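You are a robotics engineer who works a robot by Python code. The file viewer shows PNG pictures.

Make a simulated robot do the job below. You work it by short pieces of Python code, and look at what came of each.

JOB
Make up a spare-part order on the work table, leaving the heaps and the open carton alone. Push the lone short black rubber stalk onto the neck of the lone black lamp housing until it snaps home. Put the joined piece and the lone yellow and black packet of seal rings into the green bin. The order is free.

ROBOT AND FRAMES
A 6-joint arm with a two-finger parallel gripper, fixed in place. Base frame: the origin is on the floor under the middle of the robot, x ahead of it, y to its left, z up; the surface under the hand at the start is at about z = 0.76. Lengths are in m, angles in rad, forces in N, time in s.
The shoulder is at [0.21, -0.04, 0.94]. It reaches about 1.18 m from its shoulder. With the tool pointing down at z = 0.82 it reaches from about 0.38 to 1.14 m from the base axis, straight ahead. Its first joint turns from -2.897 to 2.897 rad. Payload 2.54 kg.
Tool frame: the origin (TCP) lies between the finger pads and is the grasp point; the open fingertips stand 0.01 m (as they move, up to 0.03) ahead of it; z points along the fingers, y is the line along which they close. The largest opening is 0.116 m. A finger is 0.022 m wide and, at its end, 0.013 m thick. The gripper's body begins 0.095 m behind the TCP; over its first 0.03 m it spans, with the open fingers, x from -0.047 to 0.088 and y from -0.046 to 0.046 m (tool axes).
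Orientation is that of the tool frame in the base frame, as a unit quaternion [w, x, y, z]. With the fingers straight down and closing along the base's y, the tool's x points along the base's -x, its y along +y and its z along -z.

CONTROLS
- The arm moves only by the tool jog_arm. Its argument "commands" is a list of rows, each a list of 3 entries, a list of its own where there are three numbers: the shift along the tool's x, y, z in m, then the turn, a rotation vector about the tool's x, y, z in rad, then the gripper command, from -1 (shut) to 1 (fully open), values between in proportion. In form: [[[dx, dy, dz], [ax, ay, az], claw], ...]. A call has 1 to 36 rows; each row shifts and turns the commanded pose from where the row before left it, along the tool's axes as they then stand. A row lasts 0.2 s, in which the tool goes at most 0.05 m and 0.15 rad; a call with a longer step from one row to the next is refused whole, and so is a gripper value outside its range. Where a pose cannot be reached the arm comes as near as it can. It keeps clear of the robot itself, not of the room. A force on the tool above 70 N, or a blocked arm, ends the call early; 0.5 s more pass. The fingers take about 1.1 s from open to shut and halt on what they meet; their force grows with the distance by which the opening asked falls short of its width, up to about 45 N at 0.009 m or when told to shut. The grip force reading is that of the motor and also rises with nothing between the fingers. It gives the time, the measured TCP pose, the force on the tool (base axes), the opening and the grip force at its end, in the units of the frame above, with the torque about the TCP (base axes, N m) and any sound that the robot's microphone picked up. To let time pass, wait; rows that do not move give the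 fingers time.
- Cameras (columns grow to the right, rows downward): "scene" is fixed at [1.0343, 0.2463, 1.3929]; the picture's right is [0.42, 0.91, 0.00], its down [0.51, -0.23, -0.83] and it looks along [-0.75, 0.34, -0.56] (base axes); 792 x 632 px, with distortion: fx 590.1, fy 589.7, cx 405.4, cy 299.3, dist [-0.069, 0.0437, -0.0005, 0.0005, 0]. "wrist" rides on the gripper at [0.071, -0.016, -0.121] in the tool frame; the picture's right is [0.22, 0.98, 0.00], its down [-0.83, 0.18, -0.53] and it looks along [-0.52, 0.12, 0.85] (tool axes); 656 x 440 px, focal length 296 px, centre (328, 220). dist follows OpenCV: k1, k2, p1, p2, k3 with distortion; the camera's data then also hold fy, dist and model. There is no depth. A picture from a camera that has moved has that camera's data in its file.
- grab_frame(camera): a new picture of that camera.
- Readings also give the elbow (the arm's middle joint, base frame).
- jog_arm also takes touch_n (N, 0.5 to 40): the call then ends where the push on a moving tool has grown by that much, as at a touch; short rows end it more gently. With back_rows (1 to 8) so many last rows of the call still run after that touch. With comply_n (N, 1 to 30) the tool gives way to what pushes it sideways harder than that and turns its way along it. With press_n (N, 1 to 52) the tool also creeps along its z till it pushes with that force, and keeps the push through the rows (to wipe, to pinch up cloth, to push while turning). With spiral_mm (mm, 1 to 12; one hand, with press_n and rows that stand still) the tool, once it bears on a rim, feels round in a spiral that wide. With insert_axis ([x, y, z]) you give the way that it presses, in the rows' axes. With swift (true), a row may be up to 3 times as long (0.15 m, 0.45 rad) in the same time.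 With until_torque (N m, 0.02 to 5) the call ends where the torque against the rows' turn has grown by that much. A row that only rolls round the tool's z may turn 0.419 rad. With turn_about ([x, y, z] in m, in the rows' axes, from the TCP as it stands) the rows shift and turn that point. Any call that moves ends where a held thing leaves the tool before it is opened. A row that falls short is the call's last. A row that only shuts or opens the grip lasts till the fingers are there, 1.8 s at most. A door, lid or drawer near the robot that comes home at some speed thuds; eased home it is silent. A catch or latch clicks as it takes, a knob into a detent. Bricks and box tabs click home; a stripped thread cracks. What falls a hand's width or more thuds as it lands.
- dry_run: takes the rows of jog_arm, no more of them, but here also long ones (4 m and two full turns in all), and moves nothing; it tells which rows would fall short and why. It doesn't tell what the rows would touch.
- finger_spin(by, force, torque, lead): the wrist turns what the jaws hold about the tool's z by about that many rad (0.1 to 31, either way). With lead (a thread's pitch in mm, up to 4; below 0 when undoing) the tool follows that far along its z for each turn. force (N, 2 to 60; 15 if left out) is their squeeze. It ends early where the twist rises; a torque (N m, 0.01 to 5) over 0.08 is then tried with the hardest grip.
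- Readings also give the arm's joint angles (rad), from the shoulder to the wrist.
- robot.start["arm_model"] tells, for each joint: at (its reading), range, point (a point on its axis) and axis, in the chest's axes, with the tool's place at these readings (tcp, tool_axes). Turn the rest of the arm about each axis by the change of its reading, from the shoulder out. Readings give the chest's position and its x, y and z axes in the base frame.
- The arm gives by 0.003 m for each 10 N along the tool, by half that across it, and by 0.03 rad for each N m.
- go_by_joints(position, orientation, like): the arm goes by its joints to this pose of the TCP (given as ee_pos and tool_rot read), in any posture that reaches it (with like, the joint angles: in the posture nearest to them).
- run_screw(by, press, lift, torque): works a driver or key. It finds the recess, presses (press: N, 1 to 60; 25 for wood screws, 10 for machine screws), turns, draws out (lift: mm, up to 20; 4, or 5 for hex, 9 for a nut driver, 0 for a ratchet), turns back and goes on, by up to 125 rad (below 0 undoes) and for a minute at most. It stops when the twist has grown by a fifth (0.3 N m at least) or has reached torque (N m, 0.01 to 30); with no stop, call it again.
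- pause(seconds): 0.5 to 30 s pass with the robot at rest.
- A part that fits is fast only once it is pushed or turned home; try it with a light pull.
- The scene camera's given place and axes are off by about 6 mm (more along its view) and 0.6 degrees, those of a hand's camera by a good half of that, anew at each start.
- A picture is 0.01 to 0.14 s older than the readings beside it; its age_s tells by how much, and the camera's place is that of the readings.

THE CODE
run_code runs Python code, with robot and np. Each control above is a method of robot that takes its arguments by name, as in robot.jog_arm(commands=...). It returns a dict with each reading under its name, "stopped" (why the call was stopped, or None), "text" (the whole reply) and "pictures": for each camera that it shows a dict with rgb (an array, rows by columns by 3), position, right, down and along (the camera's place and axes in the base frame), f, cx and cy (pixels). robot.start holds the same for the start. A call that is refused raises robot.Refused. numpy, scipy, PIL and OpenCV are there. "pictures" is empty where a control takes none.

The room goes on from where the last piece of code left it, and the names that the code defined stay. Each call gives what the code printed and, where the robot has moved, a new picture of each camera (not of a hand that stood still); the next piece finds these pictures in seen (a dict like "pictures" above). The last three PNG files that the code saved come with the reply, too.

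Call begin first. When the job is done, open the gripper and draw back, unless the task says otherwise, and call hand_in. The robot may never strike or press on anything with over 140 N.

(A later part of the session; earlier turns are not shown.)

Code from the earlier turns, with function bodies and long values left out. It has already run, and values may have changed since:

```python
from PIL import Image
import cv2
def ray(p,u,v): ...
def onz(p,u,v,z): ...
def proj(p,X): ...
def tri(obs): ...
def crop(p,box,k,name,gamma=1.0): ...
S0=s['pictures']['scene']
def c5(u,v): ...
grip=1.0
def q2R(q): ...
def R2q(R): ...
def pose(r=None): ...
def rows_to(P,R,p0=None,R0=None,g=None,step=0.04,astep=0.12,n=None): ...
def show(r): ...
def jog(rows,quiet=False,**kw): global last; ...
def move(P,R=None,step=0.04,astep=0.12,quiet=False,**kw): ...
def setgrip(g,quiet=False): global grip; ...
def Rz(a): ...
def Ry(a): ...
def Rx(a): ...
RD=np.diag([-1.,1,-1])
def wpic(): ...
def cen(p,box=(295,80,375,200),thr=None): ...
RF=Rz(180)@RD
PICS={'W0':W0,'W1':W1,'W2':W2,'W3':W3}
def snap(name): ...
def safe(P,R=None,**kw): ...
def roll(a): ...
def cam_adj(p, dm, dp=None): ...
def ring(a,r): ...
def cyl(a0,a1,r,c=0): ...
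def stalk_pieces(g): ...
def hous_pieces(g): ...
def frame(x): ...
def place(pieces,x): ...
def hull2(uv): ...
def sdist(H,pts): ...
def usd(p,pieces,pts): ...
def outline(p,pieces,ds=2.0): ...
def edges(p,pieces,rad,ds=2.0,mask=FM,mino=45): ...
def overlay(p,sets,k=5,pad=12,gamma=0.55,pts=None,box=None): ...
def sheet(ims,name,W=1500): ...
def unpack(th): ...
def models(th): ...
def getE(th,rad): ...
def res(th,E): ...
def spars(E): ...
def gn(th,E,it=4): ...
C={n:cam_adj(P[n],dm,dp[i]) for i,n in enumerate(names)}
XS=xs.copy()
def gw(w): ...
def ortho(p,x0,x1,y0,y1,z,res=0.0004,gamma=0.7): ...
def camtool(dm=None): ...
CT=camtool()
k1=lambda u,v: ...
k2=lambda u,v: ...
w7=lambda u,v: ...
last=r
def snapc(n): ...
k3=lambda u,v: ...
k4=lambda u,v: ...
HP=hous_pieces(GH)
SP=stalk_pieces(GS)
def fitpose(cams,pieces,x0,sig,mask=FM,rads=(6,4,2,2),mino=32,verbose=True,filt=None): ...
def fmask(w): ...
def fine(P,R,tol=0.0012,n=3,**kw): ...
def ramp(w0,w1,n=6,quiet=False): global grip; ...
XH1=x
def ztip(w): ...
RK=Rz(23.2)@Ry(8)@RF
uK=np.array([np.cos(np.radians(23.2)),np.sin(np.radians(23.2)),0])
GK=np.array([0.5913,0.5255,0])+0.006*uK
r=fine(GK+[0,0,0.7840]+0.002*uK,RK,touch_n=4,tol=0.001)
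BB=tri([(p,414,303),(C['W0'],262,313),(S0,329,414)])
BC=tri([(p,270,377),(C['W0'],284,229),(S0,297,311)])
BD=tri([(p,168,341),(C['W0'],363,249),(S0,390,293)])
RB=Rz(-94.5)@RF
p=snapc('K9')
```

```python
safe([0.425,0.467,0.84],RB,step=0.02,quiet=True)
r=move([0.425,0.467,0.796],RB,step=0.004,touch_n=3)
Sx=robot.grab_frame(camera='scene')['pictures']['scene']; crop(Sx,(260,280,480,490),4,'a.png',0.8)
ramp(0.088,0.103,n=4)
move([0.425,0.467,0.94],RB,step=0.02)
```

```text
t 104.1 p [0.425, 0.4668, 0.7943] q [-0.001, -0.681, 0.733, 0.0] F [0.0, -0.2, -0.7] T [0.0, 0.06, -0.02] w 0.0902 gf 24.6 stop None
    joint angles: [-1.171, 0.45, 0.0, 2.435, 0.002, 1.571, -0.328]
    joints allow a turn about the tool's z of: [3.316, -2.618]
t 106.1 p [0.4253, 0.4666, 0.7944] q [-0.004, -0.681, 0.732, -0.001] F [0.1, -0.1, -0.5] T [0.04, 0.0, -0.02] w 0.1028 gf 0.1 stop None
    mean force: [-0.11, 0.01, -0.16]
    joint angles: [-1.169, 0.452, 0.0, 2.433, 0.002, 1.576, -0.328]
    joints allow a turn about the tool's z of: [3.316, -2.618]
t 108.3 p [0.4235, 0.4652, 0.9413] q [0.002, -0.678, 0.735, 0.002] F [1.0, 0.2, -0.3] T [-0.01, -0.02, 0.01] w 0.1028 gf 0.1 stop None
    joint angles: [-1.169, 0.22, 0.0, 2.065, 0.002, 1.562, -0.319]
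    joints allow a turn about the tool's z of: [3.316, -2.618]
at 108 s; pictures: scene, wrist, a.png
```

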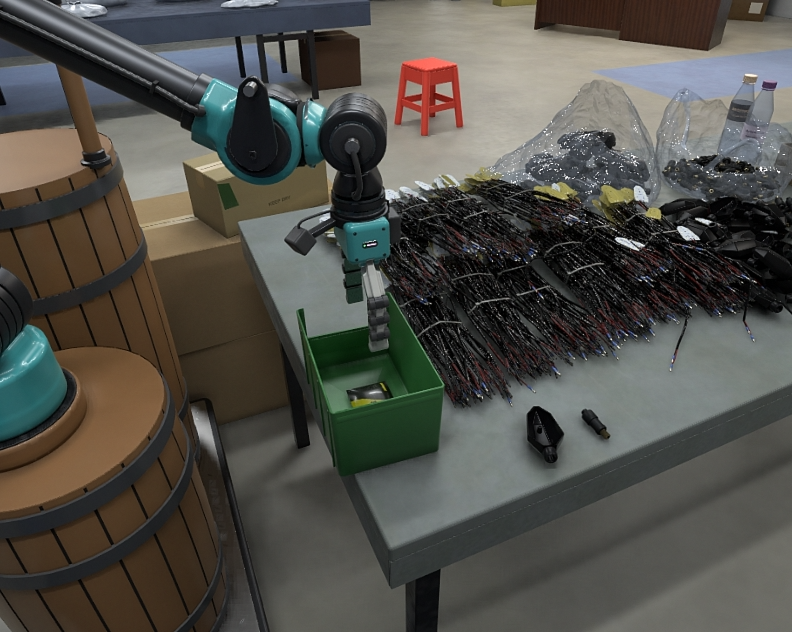

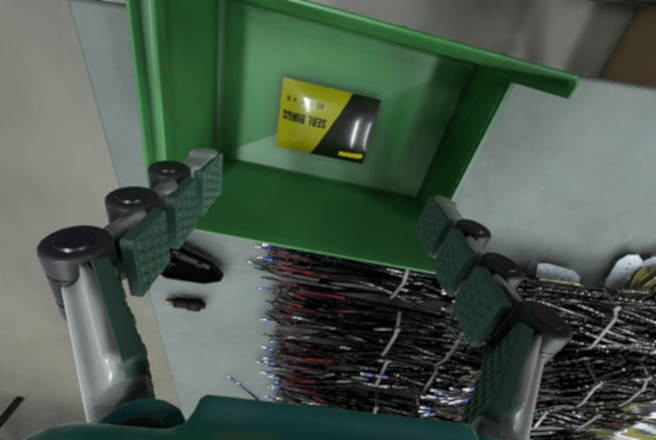

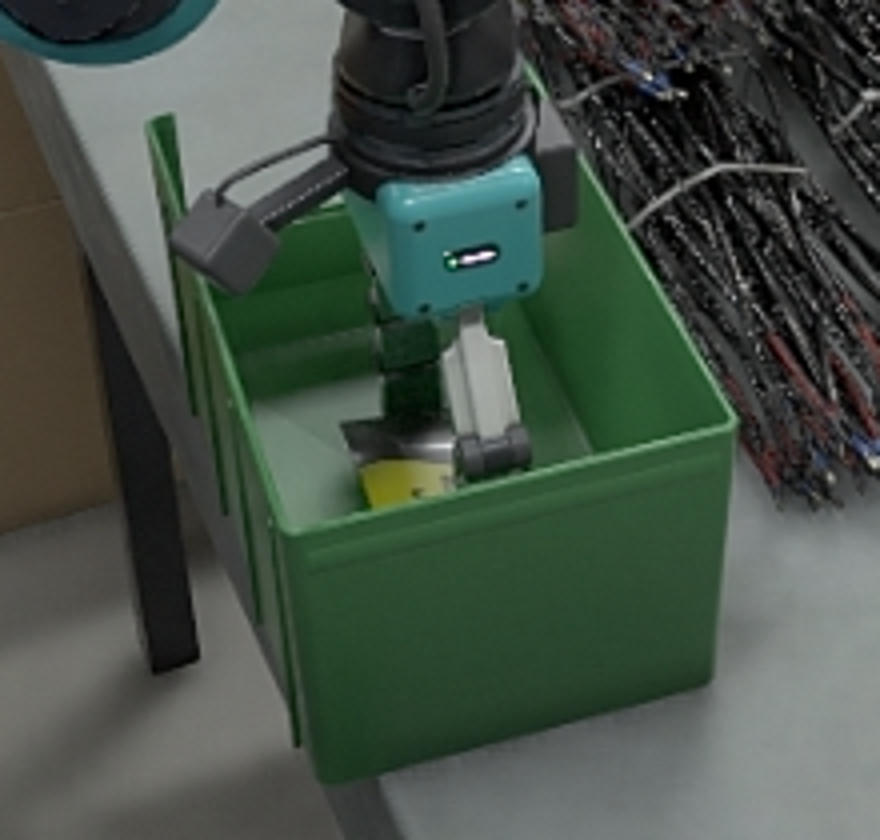

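```python
safe([0.585,0.72,0.92],RD,quiet=True); setgrip(gw(0.04),quiet=True)
fine(np.array([0.5825,0.751,0.825]),RD); p=snapc('S1')
x,Es=fitpose([p],SP,XS,[3,3,1,3,0.3],mask=fmask(0.04))
overlay(p,[place(SP,x)],pts=Es[0],pad=40,k=5).save('a.png')
```

```text
t 114.7 p [0.582, 0.7508, 0.8244] q [-0.002, -0.002, 1.0, 0.0] F [-0.3, -0.6, -0.5] T [-0.02, 0.0, -0.01] w 0.0395 gf 0.0 stop None
    joint angles: [-1.129, 1.058, 0.0, 1.791, 0.005, 1.571, 1.126]
    joints allow a turn about the tool's z of: [1.745, -4.014]
fit [563.77 751.29 772.17   0.45   2.32] sd [0.2  0.11 0.53 0.19 0.28] n 120 rms 0.23
at 115 s; pictures: scene, wrist, a.png
```

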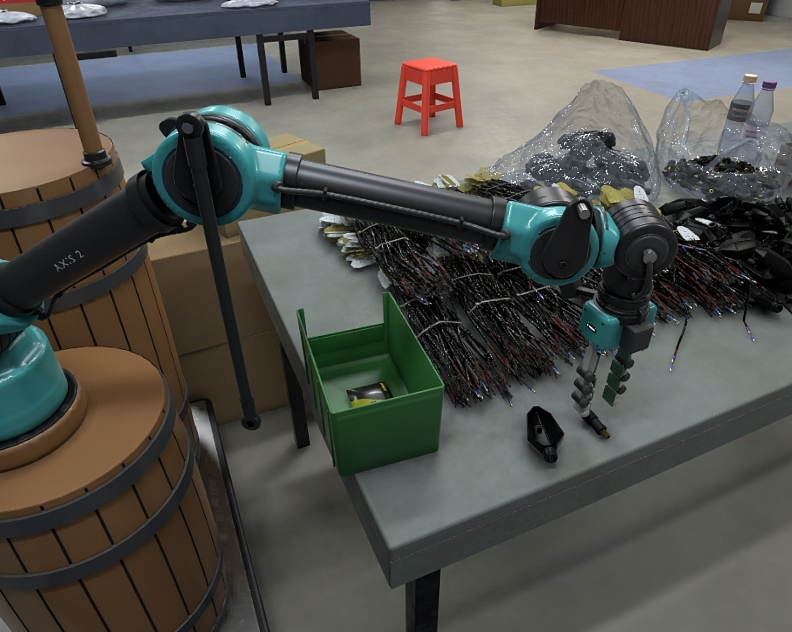

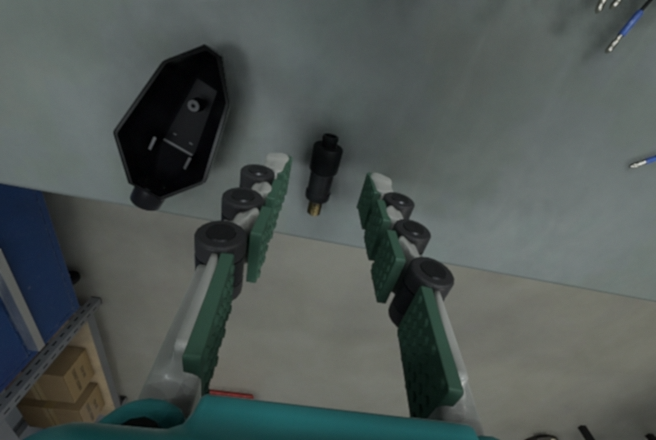

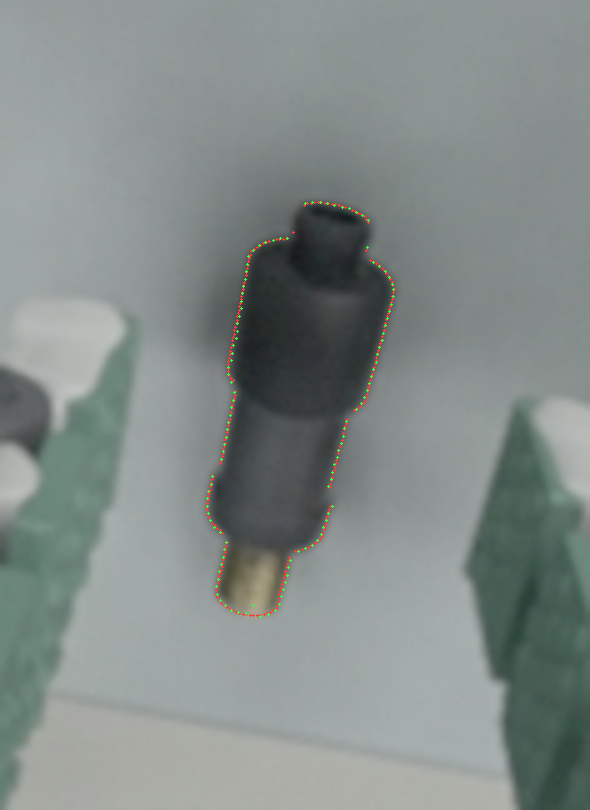

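```python
fine(np.array([0.582,0.7508,0.792]),RD,touch_n=4,tol=0.001)
ramp(0.04,0.011); pa=snapc('S2'); PS2=pose()
move(pose()[0]+[0,0,0.02],RD,step=0.007); p=snapc('S3')
sheet([Image.fromarray((255*(q['rgb']/255.)**0.6).astype(np.uint8)).crop((260,110,400,290)).resize((700,900),Image.BICUBIC) for q in (pa,p)],'a.png')
```

```text
t 117.7 p [0.5824, 0.75, 0.7909] q [-0.002, -0.002, 1.0, 0.003] F [1.1, 0.2, -0.7] T [-0.03, -0.04, -0.03] w 0.0395 gf 0.0 stop None
    joint angles: [-1.127, 1.077, 0.0, 1.859, 0.007, 1.566, 1.124]
    joints allow a turn about the tool's z of: [1.745, -4.014]
t 121.6 p [0.5809, 0.75, 0.7925] q [0.001, 0.002, 1.0, 0.003] F [1.0, 1.0, 2.1] T [-0.03, -0.01, 0.0] w 0.0174 gf 28.0 stop None
    mean force: [-0.03, -0.14, 0.53]
    joint angles: [-1.131, 1.073, 0.0, 1.862, 0.002, 1.562, 1.134]
    joints allow a turn about the tool's z of: [1.745, -4.014]
t 122.6 p [0.5827, 0.7521, 0.8117] q [-0.001, -0.001, 1.0, -0.002] F [0.3, -0.1, -0.3] T [-0.03, 0.0, 0.0] w 0.0174 gf 28.0 stop None
    joint angles: [-1.129, 1.066, 0.0, 1.815, 0.002, 1.573, 1.126]
    joints allow a turn about the tool's z of: [1.745, -4.014]
at 123 s; pictures: scene, wrist, a.png
```

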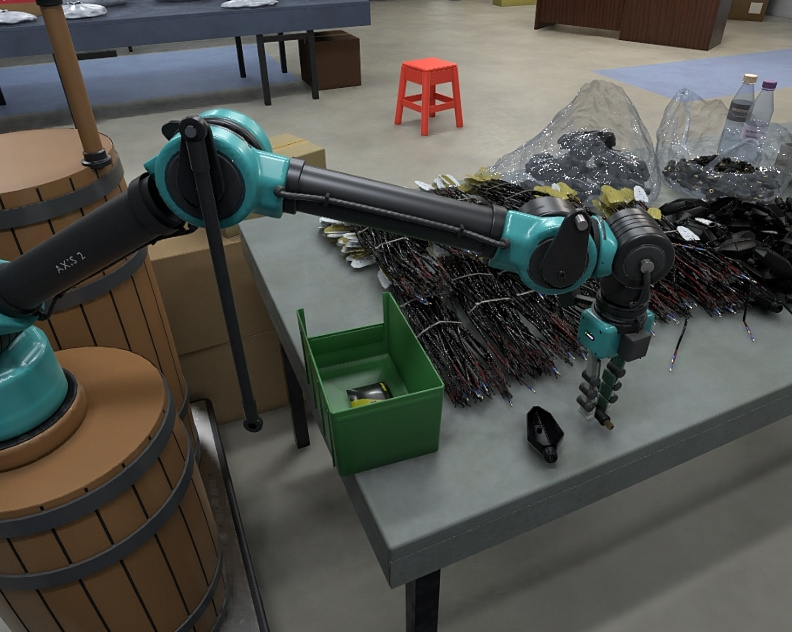

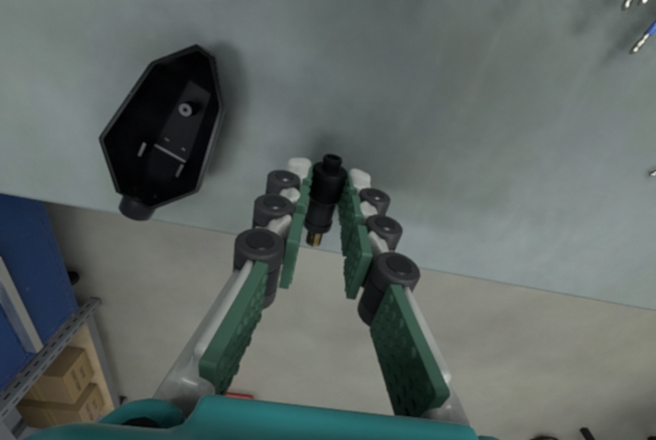

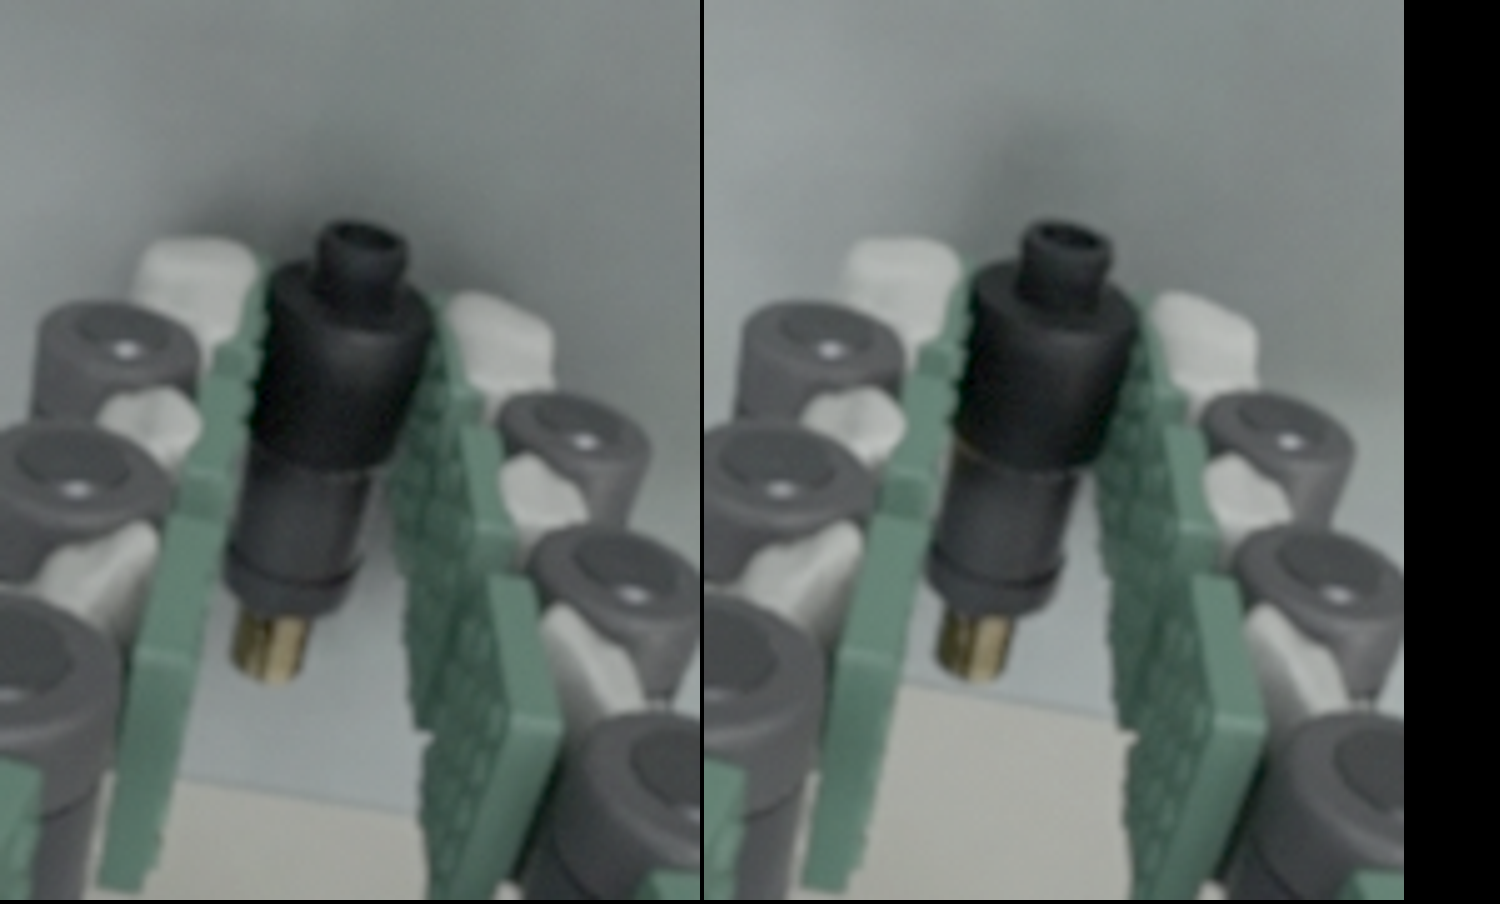

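```python
move([0.585,0.75,0.85],RD,step=0.02,quiet=True)
R10=Rz(-10)@RD
safe([0.592,0.580,0.85],R10,step=0.025,quiet=True)
fine(np.array([0.592,0.580,0.798]),R10)
r=jog([[[0,0,0.001],[0,0,0],grip]]*9,touch_n=2)
ramp(0.011,0.03,n=8)
move(pose()[0]+[0,0,0.035],R10,step=0.01); p=snapc('S4')
x,Es=fitpose([p],SP,[574.5,583,772.2,-10,2.3],[4,4,1,5,0.3],mask=fmask(0.03)); XS1=x
overlay(p,[place(SP,x)],pts=Es[0],pad=40,k=5).save('a.png')
```

```text
t 126.5 p [0.5921, 0.58, 0.7985] q [0.0, 0.087, 0.996, 0.002] F [0.2, 0.8, 0.0] T [0.02, -0.02, 0.03] w 0.0174 gf 28.0 stop None
    joint angles: [-1.018, 0.74, 0.0, 2.171, 0.0, 1.566, 1.19]
    joints allow a turn about the tool's z of: [1.745, -4.189]
t 128.9 p [0.5919, 0.5808, 0.7928] q [0.0, 0.087, 0.996, 0.002] F [-0.1, 1.3, 0.0] T [0.0, 0.02, -0.07] w 0.0174 gf 28.0 stop stopped in row 9: the force on the tool changed by as much as was asked; the commanded pose now lies on the row's line, as far along as the tool got
    joint angles: [-1.019, 0.749, 0.0, 2.185, 0.0, 1.566, 1.192]
    joints allow a turn about the tool's z of: [1.745, -4.189]
    stopped in row 9: the force on the tool changed by as much as was asked; the commanded pose now lies on the row's line, as far along as the tool got
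t 132.2 p [0.5911, 0.5797, 0.7914] q [-0.001, 0.087, 0.996, -0.001] F [0.0, 0.0, -0.9] T [0.0, 0.01, 0.01] w 0.0292 gf 0.1 stop None
    mean force: [-0.08, 0.2, 0.15]
    joint angles: [-1.019, 0.75, 0.0, 2.183, 0.002, 1.573, 1.19]
    joints allow a turn about the tool's z of: [1.745, -4.189]
t 133.4 p [0.5924, 0.5801, 0.8268] q [-0.001, 0.087, 0.996, 0.003] F [-0.3, 0.0, -0.2] T [0.0, -0.04, -0.03] w 0.0292 gf 0.0 stop None
    joint angles: [-1.018, 0.703, 0.0, 2.117, 0.003, 1.566, 1.189]
    joints allow a turn about the tool's z of: [1.745, -4.189]
fit [575.26 582.29 771.41  -9.42   2.39] sd [0.21 0.1  0.56 0.2  0.28] n 120 rms 0.29
at 133 s; pictures: scene, wrist, a.png
```

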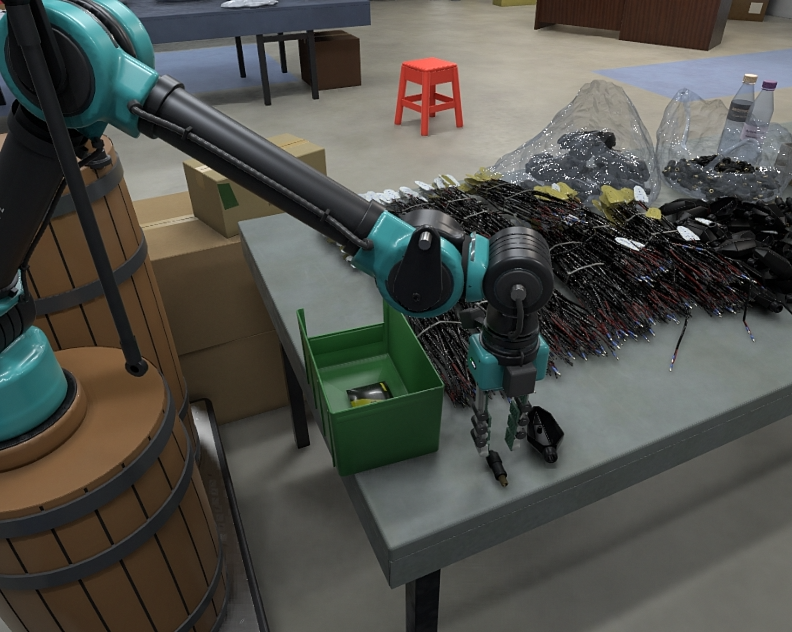

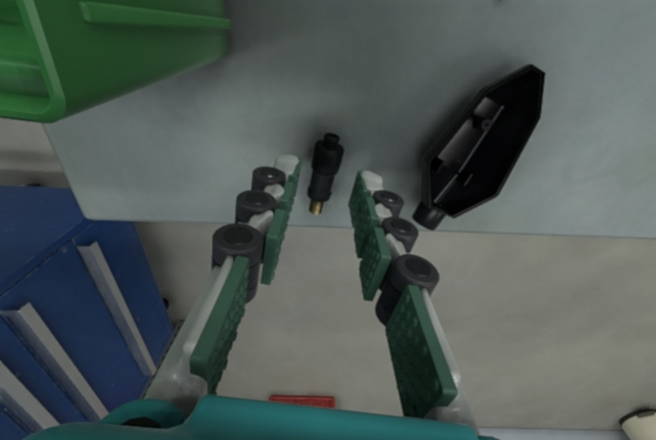

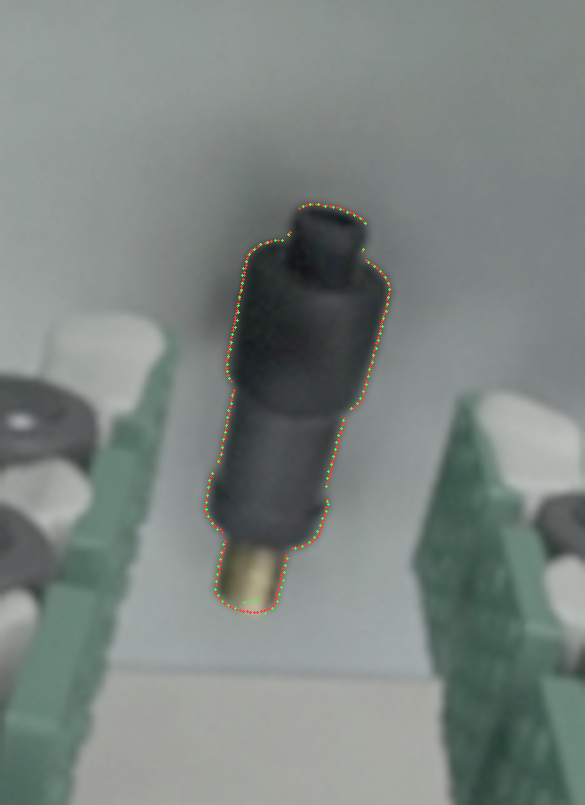

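```python
setgrip(gw(0.036),quiet=True)
RG=Rz(XS1[3])@Ry(32)@RD
uS=Rz(XS1[3])[:,0]
PG=np.array([XS1[0]*1e-3,XS1[1]*1e-3,0.7925])+0.030*uS
safe(PG-0.035*RG[:,2],RG,quiet=True)
fine(PG+[0,0,0.022],RG); p=snapc('S5')
x,Es=fitpose([p],SP,XS1,[3,3,1,3,0.3],mask=fmask(0.036)); XS2=x
overlay(p,[place(SP,x)],pts=Es[0],pad=40,k=5).save('a.png'); print(PG)
```

```text
t 137.0 p [0.6053, 0.5768, 0.8137] q [-0.277, 0.08, 0.957, 0.022] F [0.5, 0.4, 0.6] T [0.03, 0.02, -0.01] w 0.0356 gf 0.2 stop None
    joint angles: [-0.85, 0.899, 0.0, 2.087, 0.49, 1.855, 1.087]
    joints allow a turn about the tool's z of: [1.92, -4.014]
fit [575.42 582.12 770.92  -9.61   2.44] sd [0.09 0.1  0.48 0.18 0.3 ] n 127 rms 0.17
[0.6049 0.5774 0.7925]
at 137 s; pictures: scene, wrist, a.png
```

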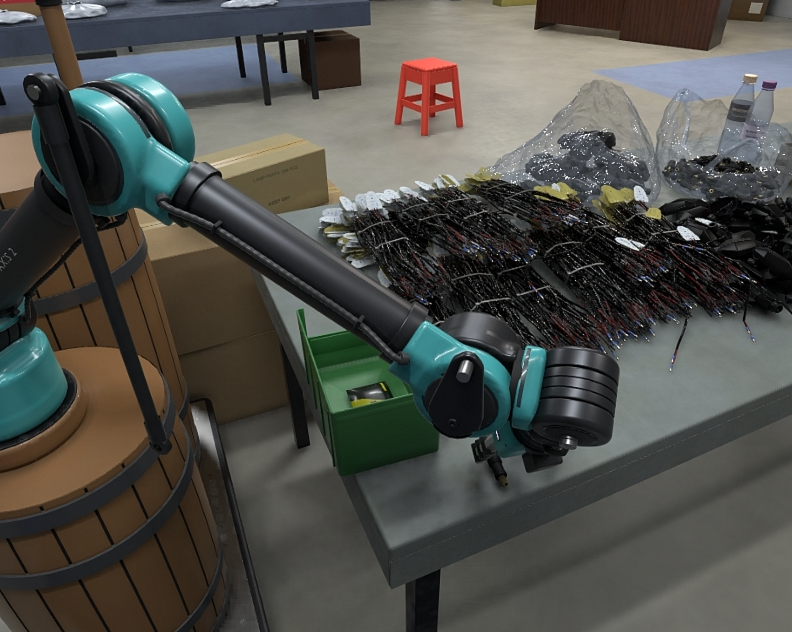

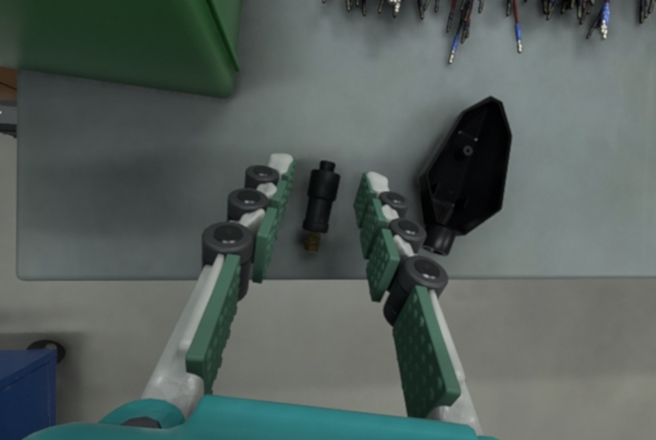

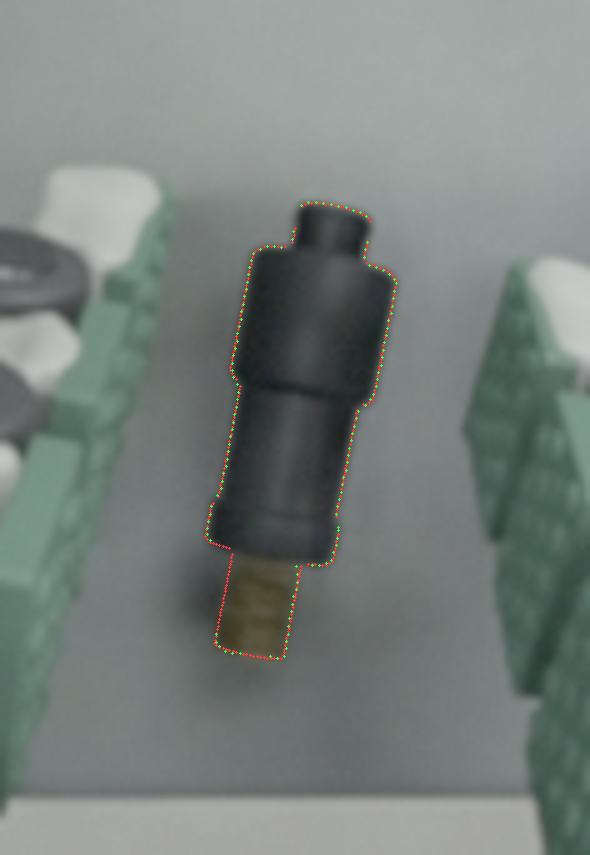

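```python
def shift(d,n=1,g=None,hold=0,**kw):
    R=pose()[1]; g=grip if g is None else g
    return jog([[(R.T@np.array(d,float)/n).tolist(),[0,0,0],g]]*n+[[[0,0,0],[0,0,0],g]]*hold,**kw)
def fit_tool(p,pieces,x0,sig,w,**kw):
    # pose of a thing in base axes as the picture's camera sees it, and in the tool frame
    x,Es=fitpose([p],pieces,x0,sig,mask=fmask(w),**kw); o,R=frame(x); P_,R_=p['ee']
    return x,Es,R_.T@(o-P_),R_.T@R
PG=np.array([0.5754,0.5821,0.7922])+0.0295*uS
fine(PG+[0,0,0.006],RG,tol=0.001)
r=shift([0,0,-0.008],n=8,touch_n=2); p=snapc('S6')
x,Es,a,b=fit_tool(p,SP,XS2,[3,3,2,3,0.3],0.036); print('tip in tool',a,b[:,0])
```

```text
t 139.0 p [0.6056, 0.5774, 0.8005] q [-0.275, 0.081, 0.958, 0.024] F [-0.5, 1.1, -0.7] T [-0.03, 0.01, 0.01] w 0.0356 gf 0.0 stop None
    joint angles: [-0.848, 0.911, 0.0, 2.112, 0.49, 1.852, 1.087]
    joints allow a turn about the tool's z of: [1.92, -4.014]
t 140.8 p [0.606, 0.5762, 0.7926] q [-0.275, 0.081, 0.958, 0.024] F [0.2, -0.1, 0.5] T [-0.01, 0.02, -0.01] w 0.0356 gf 0.0 stop None
    joint angles: [-0.848, 0.92, 0.0, 2.124, 0.49, 1.852, 1.086]
    joints allow a turn about the tool's z of: [1.92, -4.014]
fit [576.35 582.55 770.38  -9.72   2.51] sd [0.08 0.09 0.41 0.15 0.29] n 145 rms 0.16
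tip in tool [0.0139 0.0012 0.0349] [-0.8701 -0.0007 -0.4928]
at 141 s; pictures: scene, wrist
```

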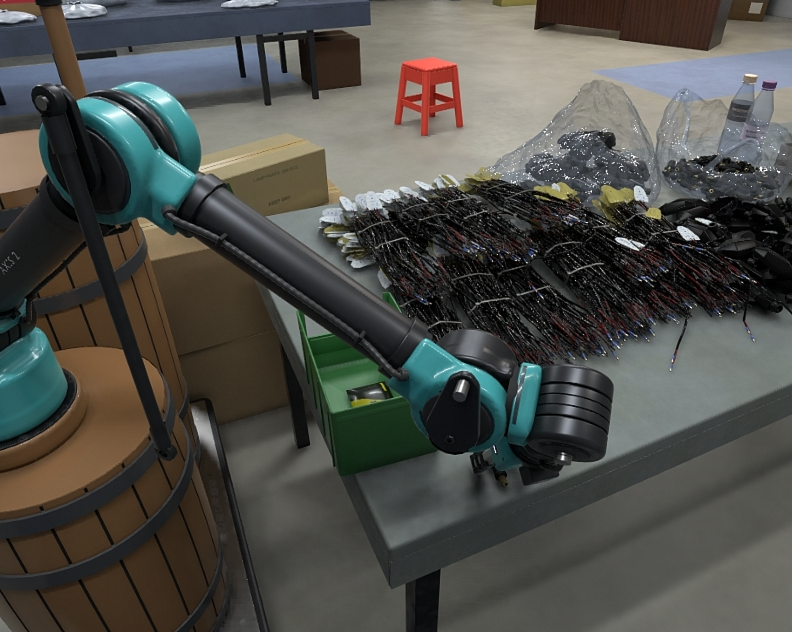

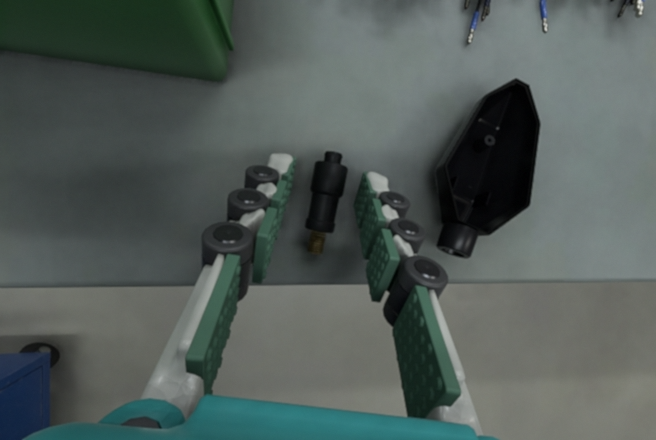

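```python
r=shift([0,0,-0.005],n=5,touch_n=2); p=snapc('S7')
x,Es,a,b=fit_tool(p,SP,x,[3,3,2,3,0.3],0.036); print('tip in tool',a,b[:,0])
r=robot.pause(seconds=0.5); show(r); last=r
```

```text
t 142.2 p [0.6056, 0.5759, 0.7916] q [-0.275, 0.082, 0.958, 0.024] F [-1.1, -0.7, -0.3] T [0.0, 0.01, -0.01] w 0.0356 gf 0.1 stop stopped in row 4: the force on the tool changed by as much as was asked; the commanded pose now lies on the row's line, as far along as the tool got
    joint angles: [-0.848, 0.922, 0.0, 2.126, 0.49, 1.852, 1.087]
    joints allow a turn about the tool's z of: [1.92, -4.014]
    stopped in row 4: the force on the tool changed by as much as was asked; the commanded pose now lies on the row's line, as far along as the tool got
fit [575.47 582.29 770.65  -9.71   2.57] sd [0.07 0.09 0.39 0.15 0.29] n 147 rms 0.20
tip in tool [0.015  0.0012 0.0341] [-0.8706  0.0015 -0.4919]
t 142.7 p [0.6055, 0.5759, 0.7917] q [-0.275, 0.081, 0.958, 0.024] F [0.0, 0.5, -0.4] T [-0.01, 0.0, 0.02] w 0.0356 gf 0.0 stop None
    mean force: [0.15, 0.22, 0.16]
    joint angles: [-0.848, 0.922, 0.0, 2.126, 0.49, 1.852, 1.086]
at 143 s; pictures: scene, wrist
```

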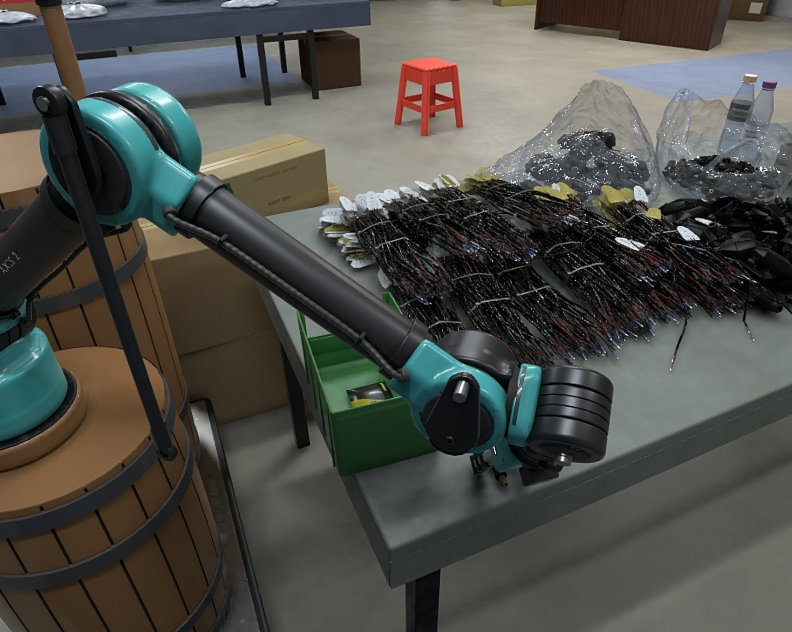

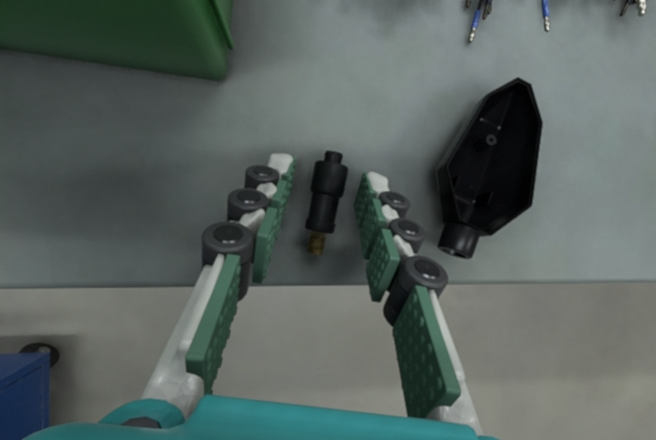

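```python
r=shift(-0.0012*uS+np.array([0,0.0007,0.0002]),hold=1,quiet=True)
ramp(0.036,0.012,n=7,quiet=True); ramp(0.012,0.0,n=3); pa=snapc('S8')
x,Es,a,b=fit_tool(pa,SP,x,[3,3,0.5,3,1],0.017); print('tip in tool',a,b[:,0])
shift([0,0,0.03],n=5); p=snapc('S9')
def to_x(o,R):
    yaw=np.degrees(np.arctan2(R[1,0],R[0,0])); pit=-np.degrees(np.arcsin(R[2,0])); Rr=(Rz(yaw)@Ry(pit)).T@R
    return np.r_[o*1e3,yaw,pit,np.degrees(np.arctan2(Rr[2,1],Rr[1,1]))]
def toolcam(p):
    q=dict(CT); q['rgb']=p['rgb']; return q
xt0=to_x(a,b)[:5]; print(xt0)
q=toolcam(p); XT,Es=fitpose([q],SP,xt0,[1,1,1,2,2],mask=fmask(0.017))
sheet([overlay(q,[place(SP,XT)],pts=Es[0],pad=30,k=6),Image.fromarray((255*(p['rgb']/255.)**0.6).astype(np.uint8)).crop((270,120,390,280)).resize((720,960),Image.BICUBIC)],'a.png')
```

```text
t 147.6 p [0.6039, 0.5769, 0.7932] q [-0.275, 0.082, 0.958, 0.019] F [0.8, -0.2, 0.6] T [0.01, -0.01, -0.01] w 0.0169 gf 44.7 stop None
    mean force: [0.06, 0.05, 0.06]
    joint angles: [-0.852, 0.925, 0.0, 2.121, 0.487, 1.855, 1.093]
    joints allow a turn about the tool's z of: [1.92, -4.014]
fit [575.83 583.56 770.91  -9.83   2.58] sd [0.12 0.17 0.43 0.3  0.9 ] n 43 rms 0.21
tip in tool [0.0126 0.0021 0.0341] [-0.8712 -0.0028 -0.491 ]
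t 149.0 p [0.6039, 0.5777, 0.8212] q [-0.275, 0.082, 0.958, 0.019] F [-0.4, 0.1, -0.1] T [0.02, 0.01, 0.0] w 0.0169 gf 45.4 stop None
    joint angles: [-0.853, 0.888, 0.0, 2.072, 0.487, 1.855, 1.094]
    joints allow a turn about the tool's z of: [1.92, -4.014]
[  12.619     2.0629   34.1432 -179.8153   29.4067]
fit [  13.02    0.25   32.94 -180.18   29.87] sd [0.28 0.16 0.51 0.3  1.22] n 69 rms 0.29
at 149 s; pictures: scene, wrist, a.png
```

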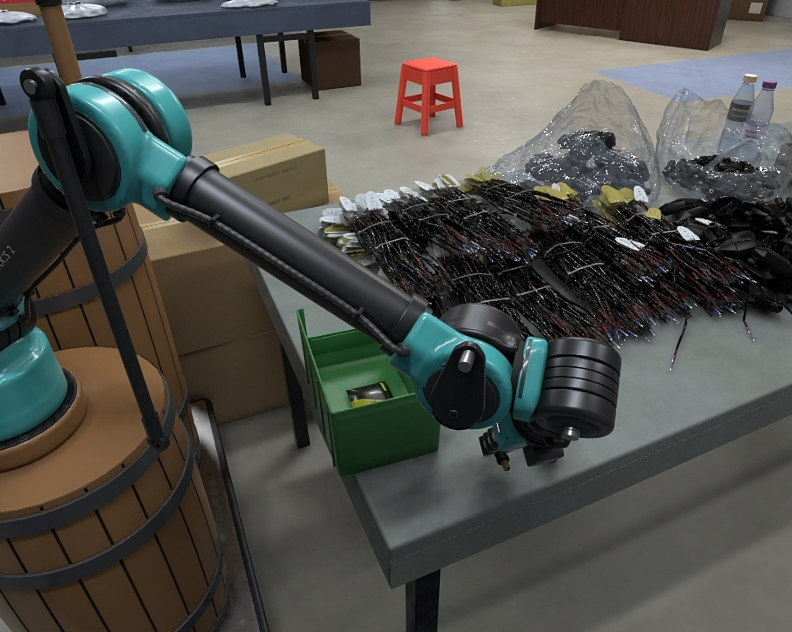

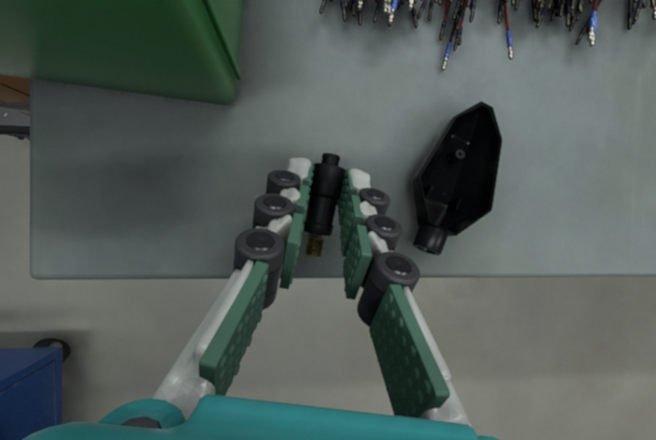

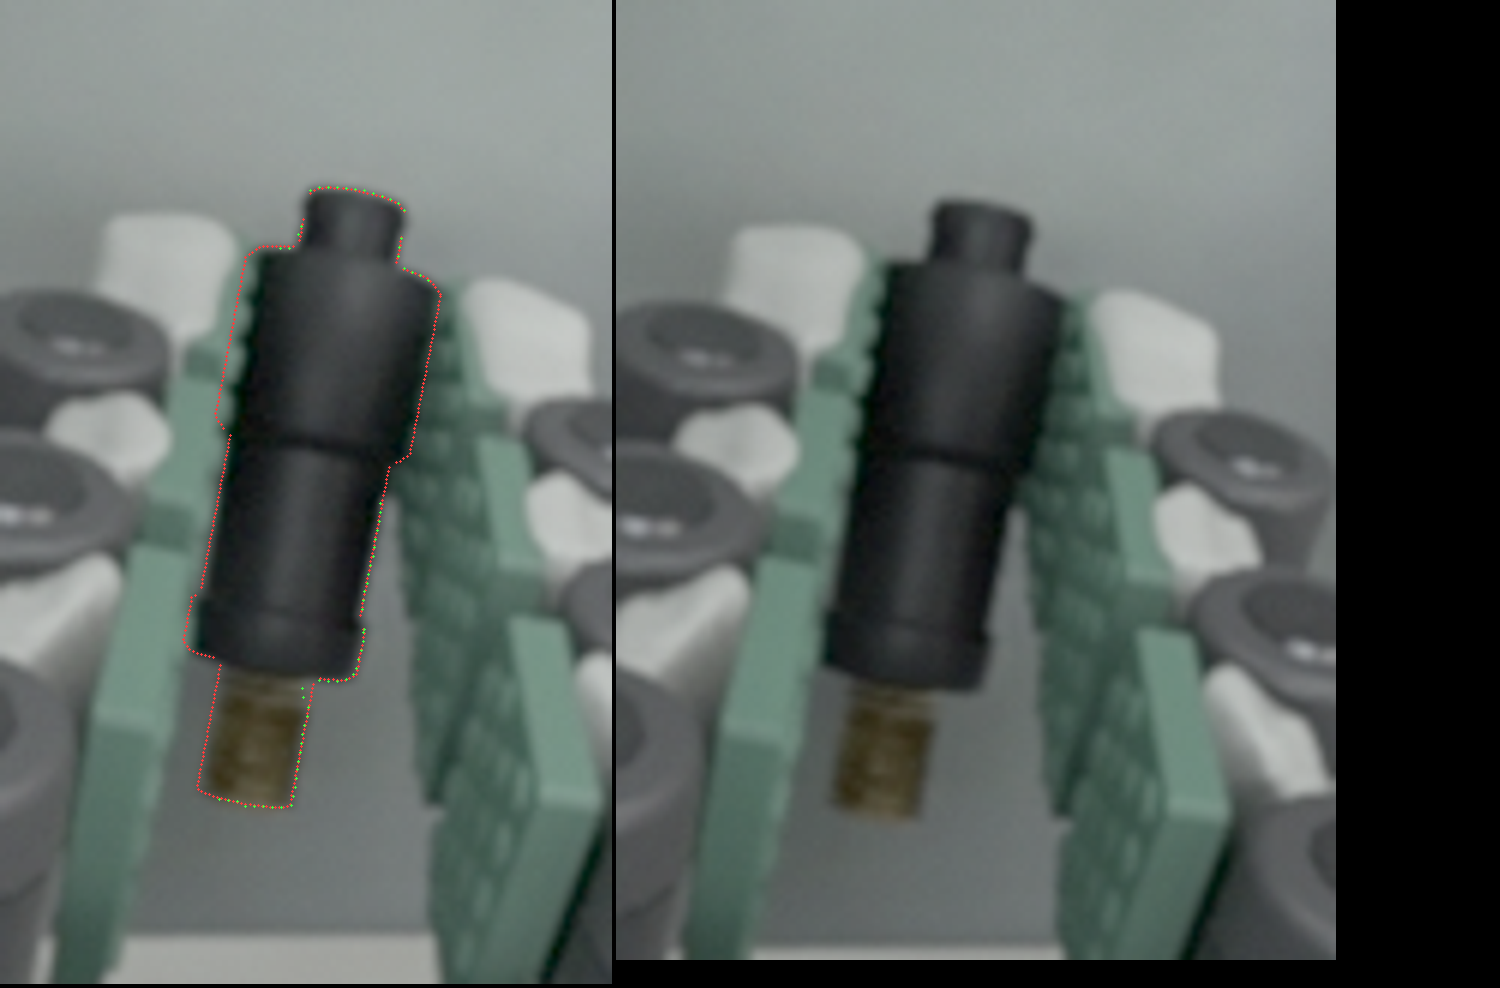

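```python
XT=np.array([13.0,0.25,33.1,-180.15,29.7])
def tipT(): return XT[:3]*1e-3
def basecam(p):
    o,R=p['ee']; q=dict(CT); q.update(rgb=p['rgb'],position=o+R@CT['position'],right=R@CT['right'],down=R@CT['down'],along=R@CT['along'],ee=p['ee']); return q
def toolR(yaw_h,pitch_h): return Rz(yaw_h-180)@Ry(XT[4]-pitch_h)@RD
def stalk_base(q):
    o,R=q['ee']; return [o+P_@R.T for P_ in place(SP,XT)]
FM17=fmask(0.017)
def smask(grow=2):
    m=FM17.copy(); mm=np.zeros_like(m)
    for P_ in place(SP,XT): cv2.fillConvexPoly(mm,np.round(hull2(proj(CT,P_))).astype(np.int32),1)
    return m|cv2.dilate(mm,np.ones((2*grow+1,2*grow+1),np.uint8))
def measure(name,x0,sig=(3,3,2,4,0.3,0.4),rads=(6,4,2,2)):
    q=basecam(snap(name))
    x,Es=fitpose([q],HP,x0,sig,mask=smask(),rads=rads)
    o,R=frame(x); P_,R_=q['ee']; rel=R.T@(P_+R_@tipT()-o)*1e3
    sa=-R.T@(R_@frame(XT)[1][:,0])
    print('  spigot tip in neck frame: depth %.2f  side %.2f  up %.2f | angle side %.1f up %.1f'%(*rel,np.degrees(sa[1]),np.degrees(sa[2])))
    return q,x,rel,Es
def view(q,x,Es=None,k=4):
    return overlay(q,[place(HP,x),stalk_base(q)],pts=None if Es is None else Es[0],pad=10,k=k)
def zoom(q,k=10,gamma=0.5,box=(300,120,364,190)):
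    im=Image.fromarray((255*(q['rgb']/255.)**gamma).astype(np.uint8)).crop(box); return im.resize((im.width*k,im.height*k),Image.BICUBIC)
q,xh2,rel,Es=measure('J0',XH1)
RP=toolR(xh2[3],8.4); o,Rn=frame(xh2)
PJ=lambda d:o+Rn[:,0]*d-RP@tipT()
safe(PJ(-0.016)+[0,0,0.03],RP,step=0.02,quiet=True)
q,xh2,rel,Es=measure('J1',xh2); o,Rn=frame(xh2)
fine(PJ(-0.010),RP)
q,xh2,rel,Es=measure('J2',xh2)
sheet([view(q,xh2,Es),zoom(q)],'a.png')
```

```text
fit [628.43 645.19 783.29 157.45   7.83   0.06] sd [0.1  0.28 0.48 0.17 0.25 0.33] n 230 rms 0.55
  spigot tip in neck frame: depth 22.12  side 78.07  up 19.83 | angle side 12.9 up 9.9
fit [628.21 645.04 785.62 157.52   7.79   0.15] sd [0.09 0.09 0.37 0.13 0.29 0.38] n 193 rms 0.27
  spigot tip in neck frame: depth -21.56  side -0.88  up 29.25 | angle side 0.0 up -0.6
t 152.1 p [0.6586, 0.6314, 0.8141] q [-0.178, 0.196, 0.964, 0.035] F [0.5, 0.0, 0.1] T [0.01, 0.0, -0.04] w 0.0169 gf 45.4 stop None
    joint angles: [-0.878, 0.953, 0.0, 1.97, 0.351, 1.674, 1.297]
    joints allow a turn about the tool's z of: [1.571, -4.189]
fit [628.3  644.48 786.   157.65   7.86   0.03] sd [0.07 0.08 0.3  0.12 0.28 0.38] n 196 rms 0.30
  spigot tip in neck frame: depth -9.21  side 0.13  up 0.56 | angle side -0.5 up -0.9
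at 152 s; pictures: scene, wrist, a.png
```

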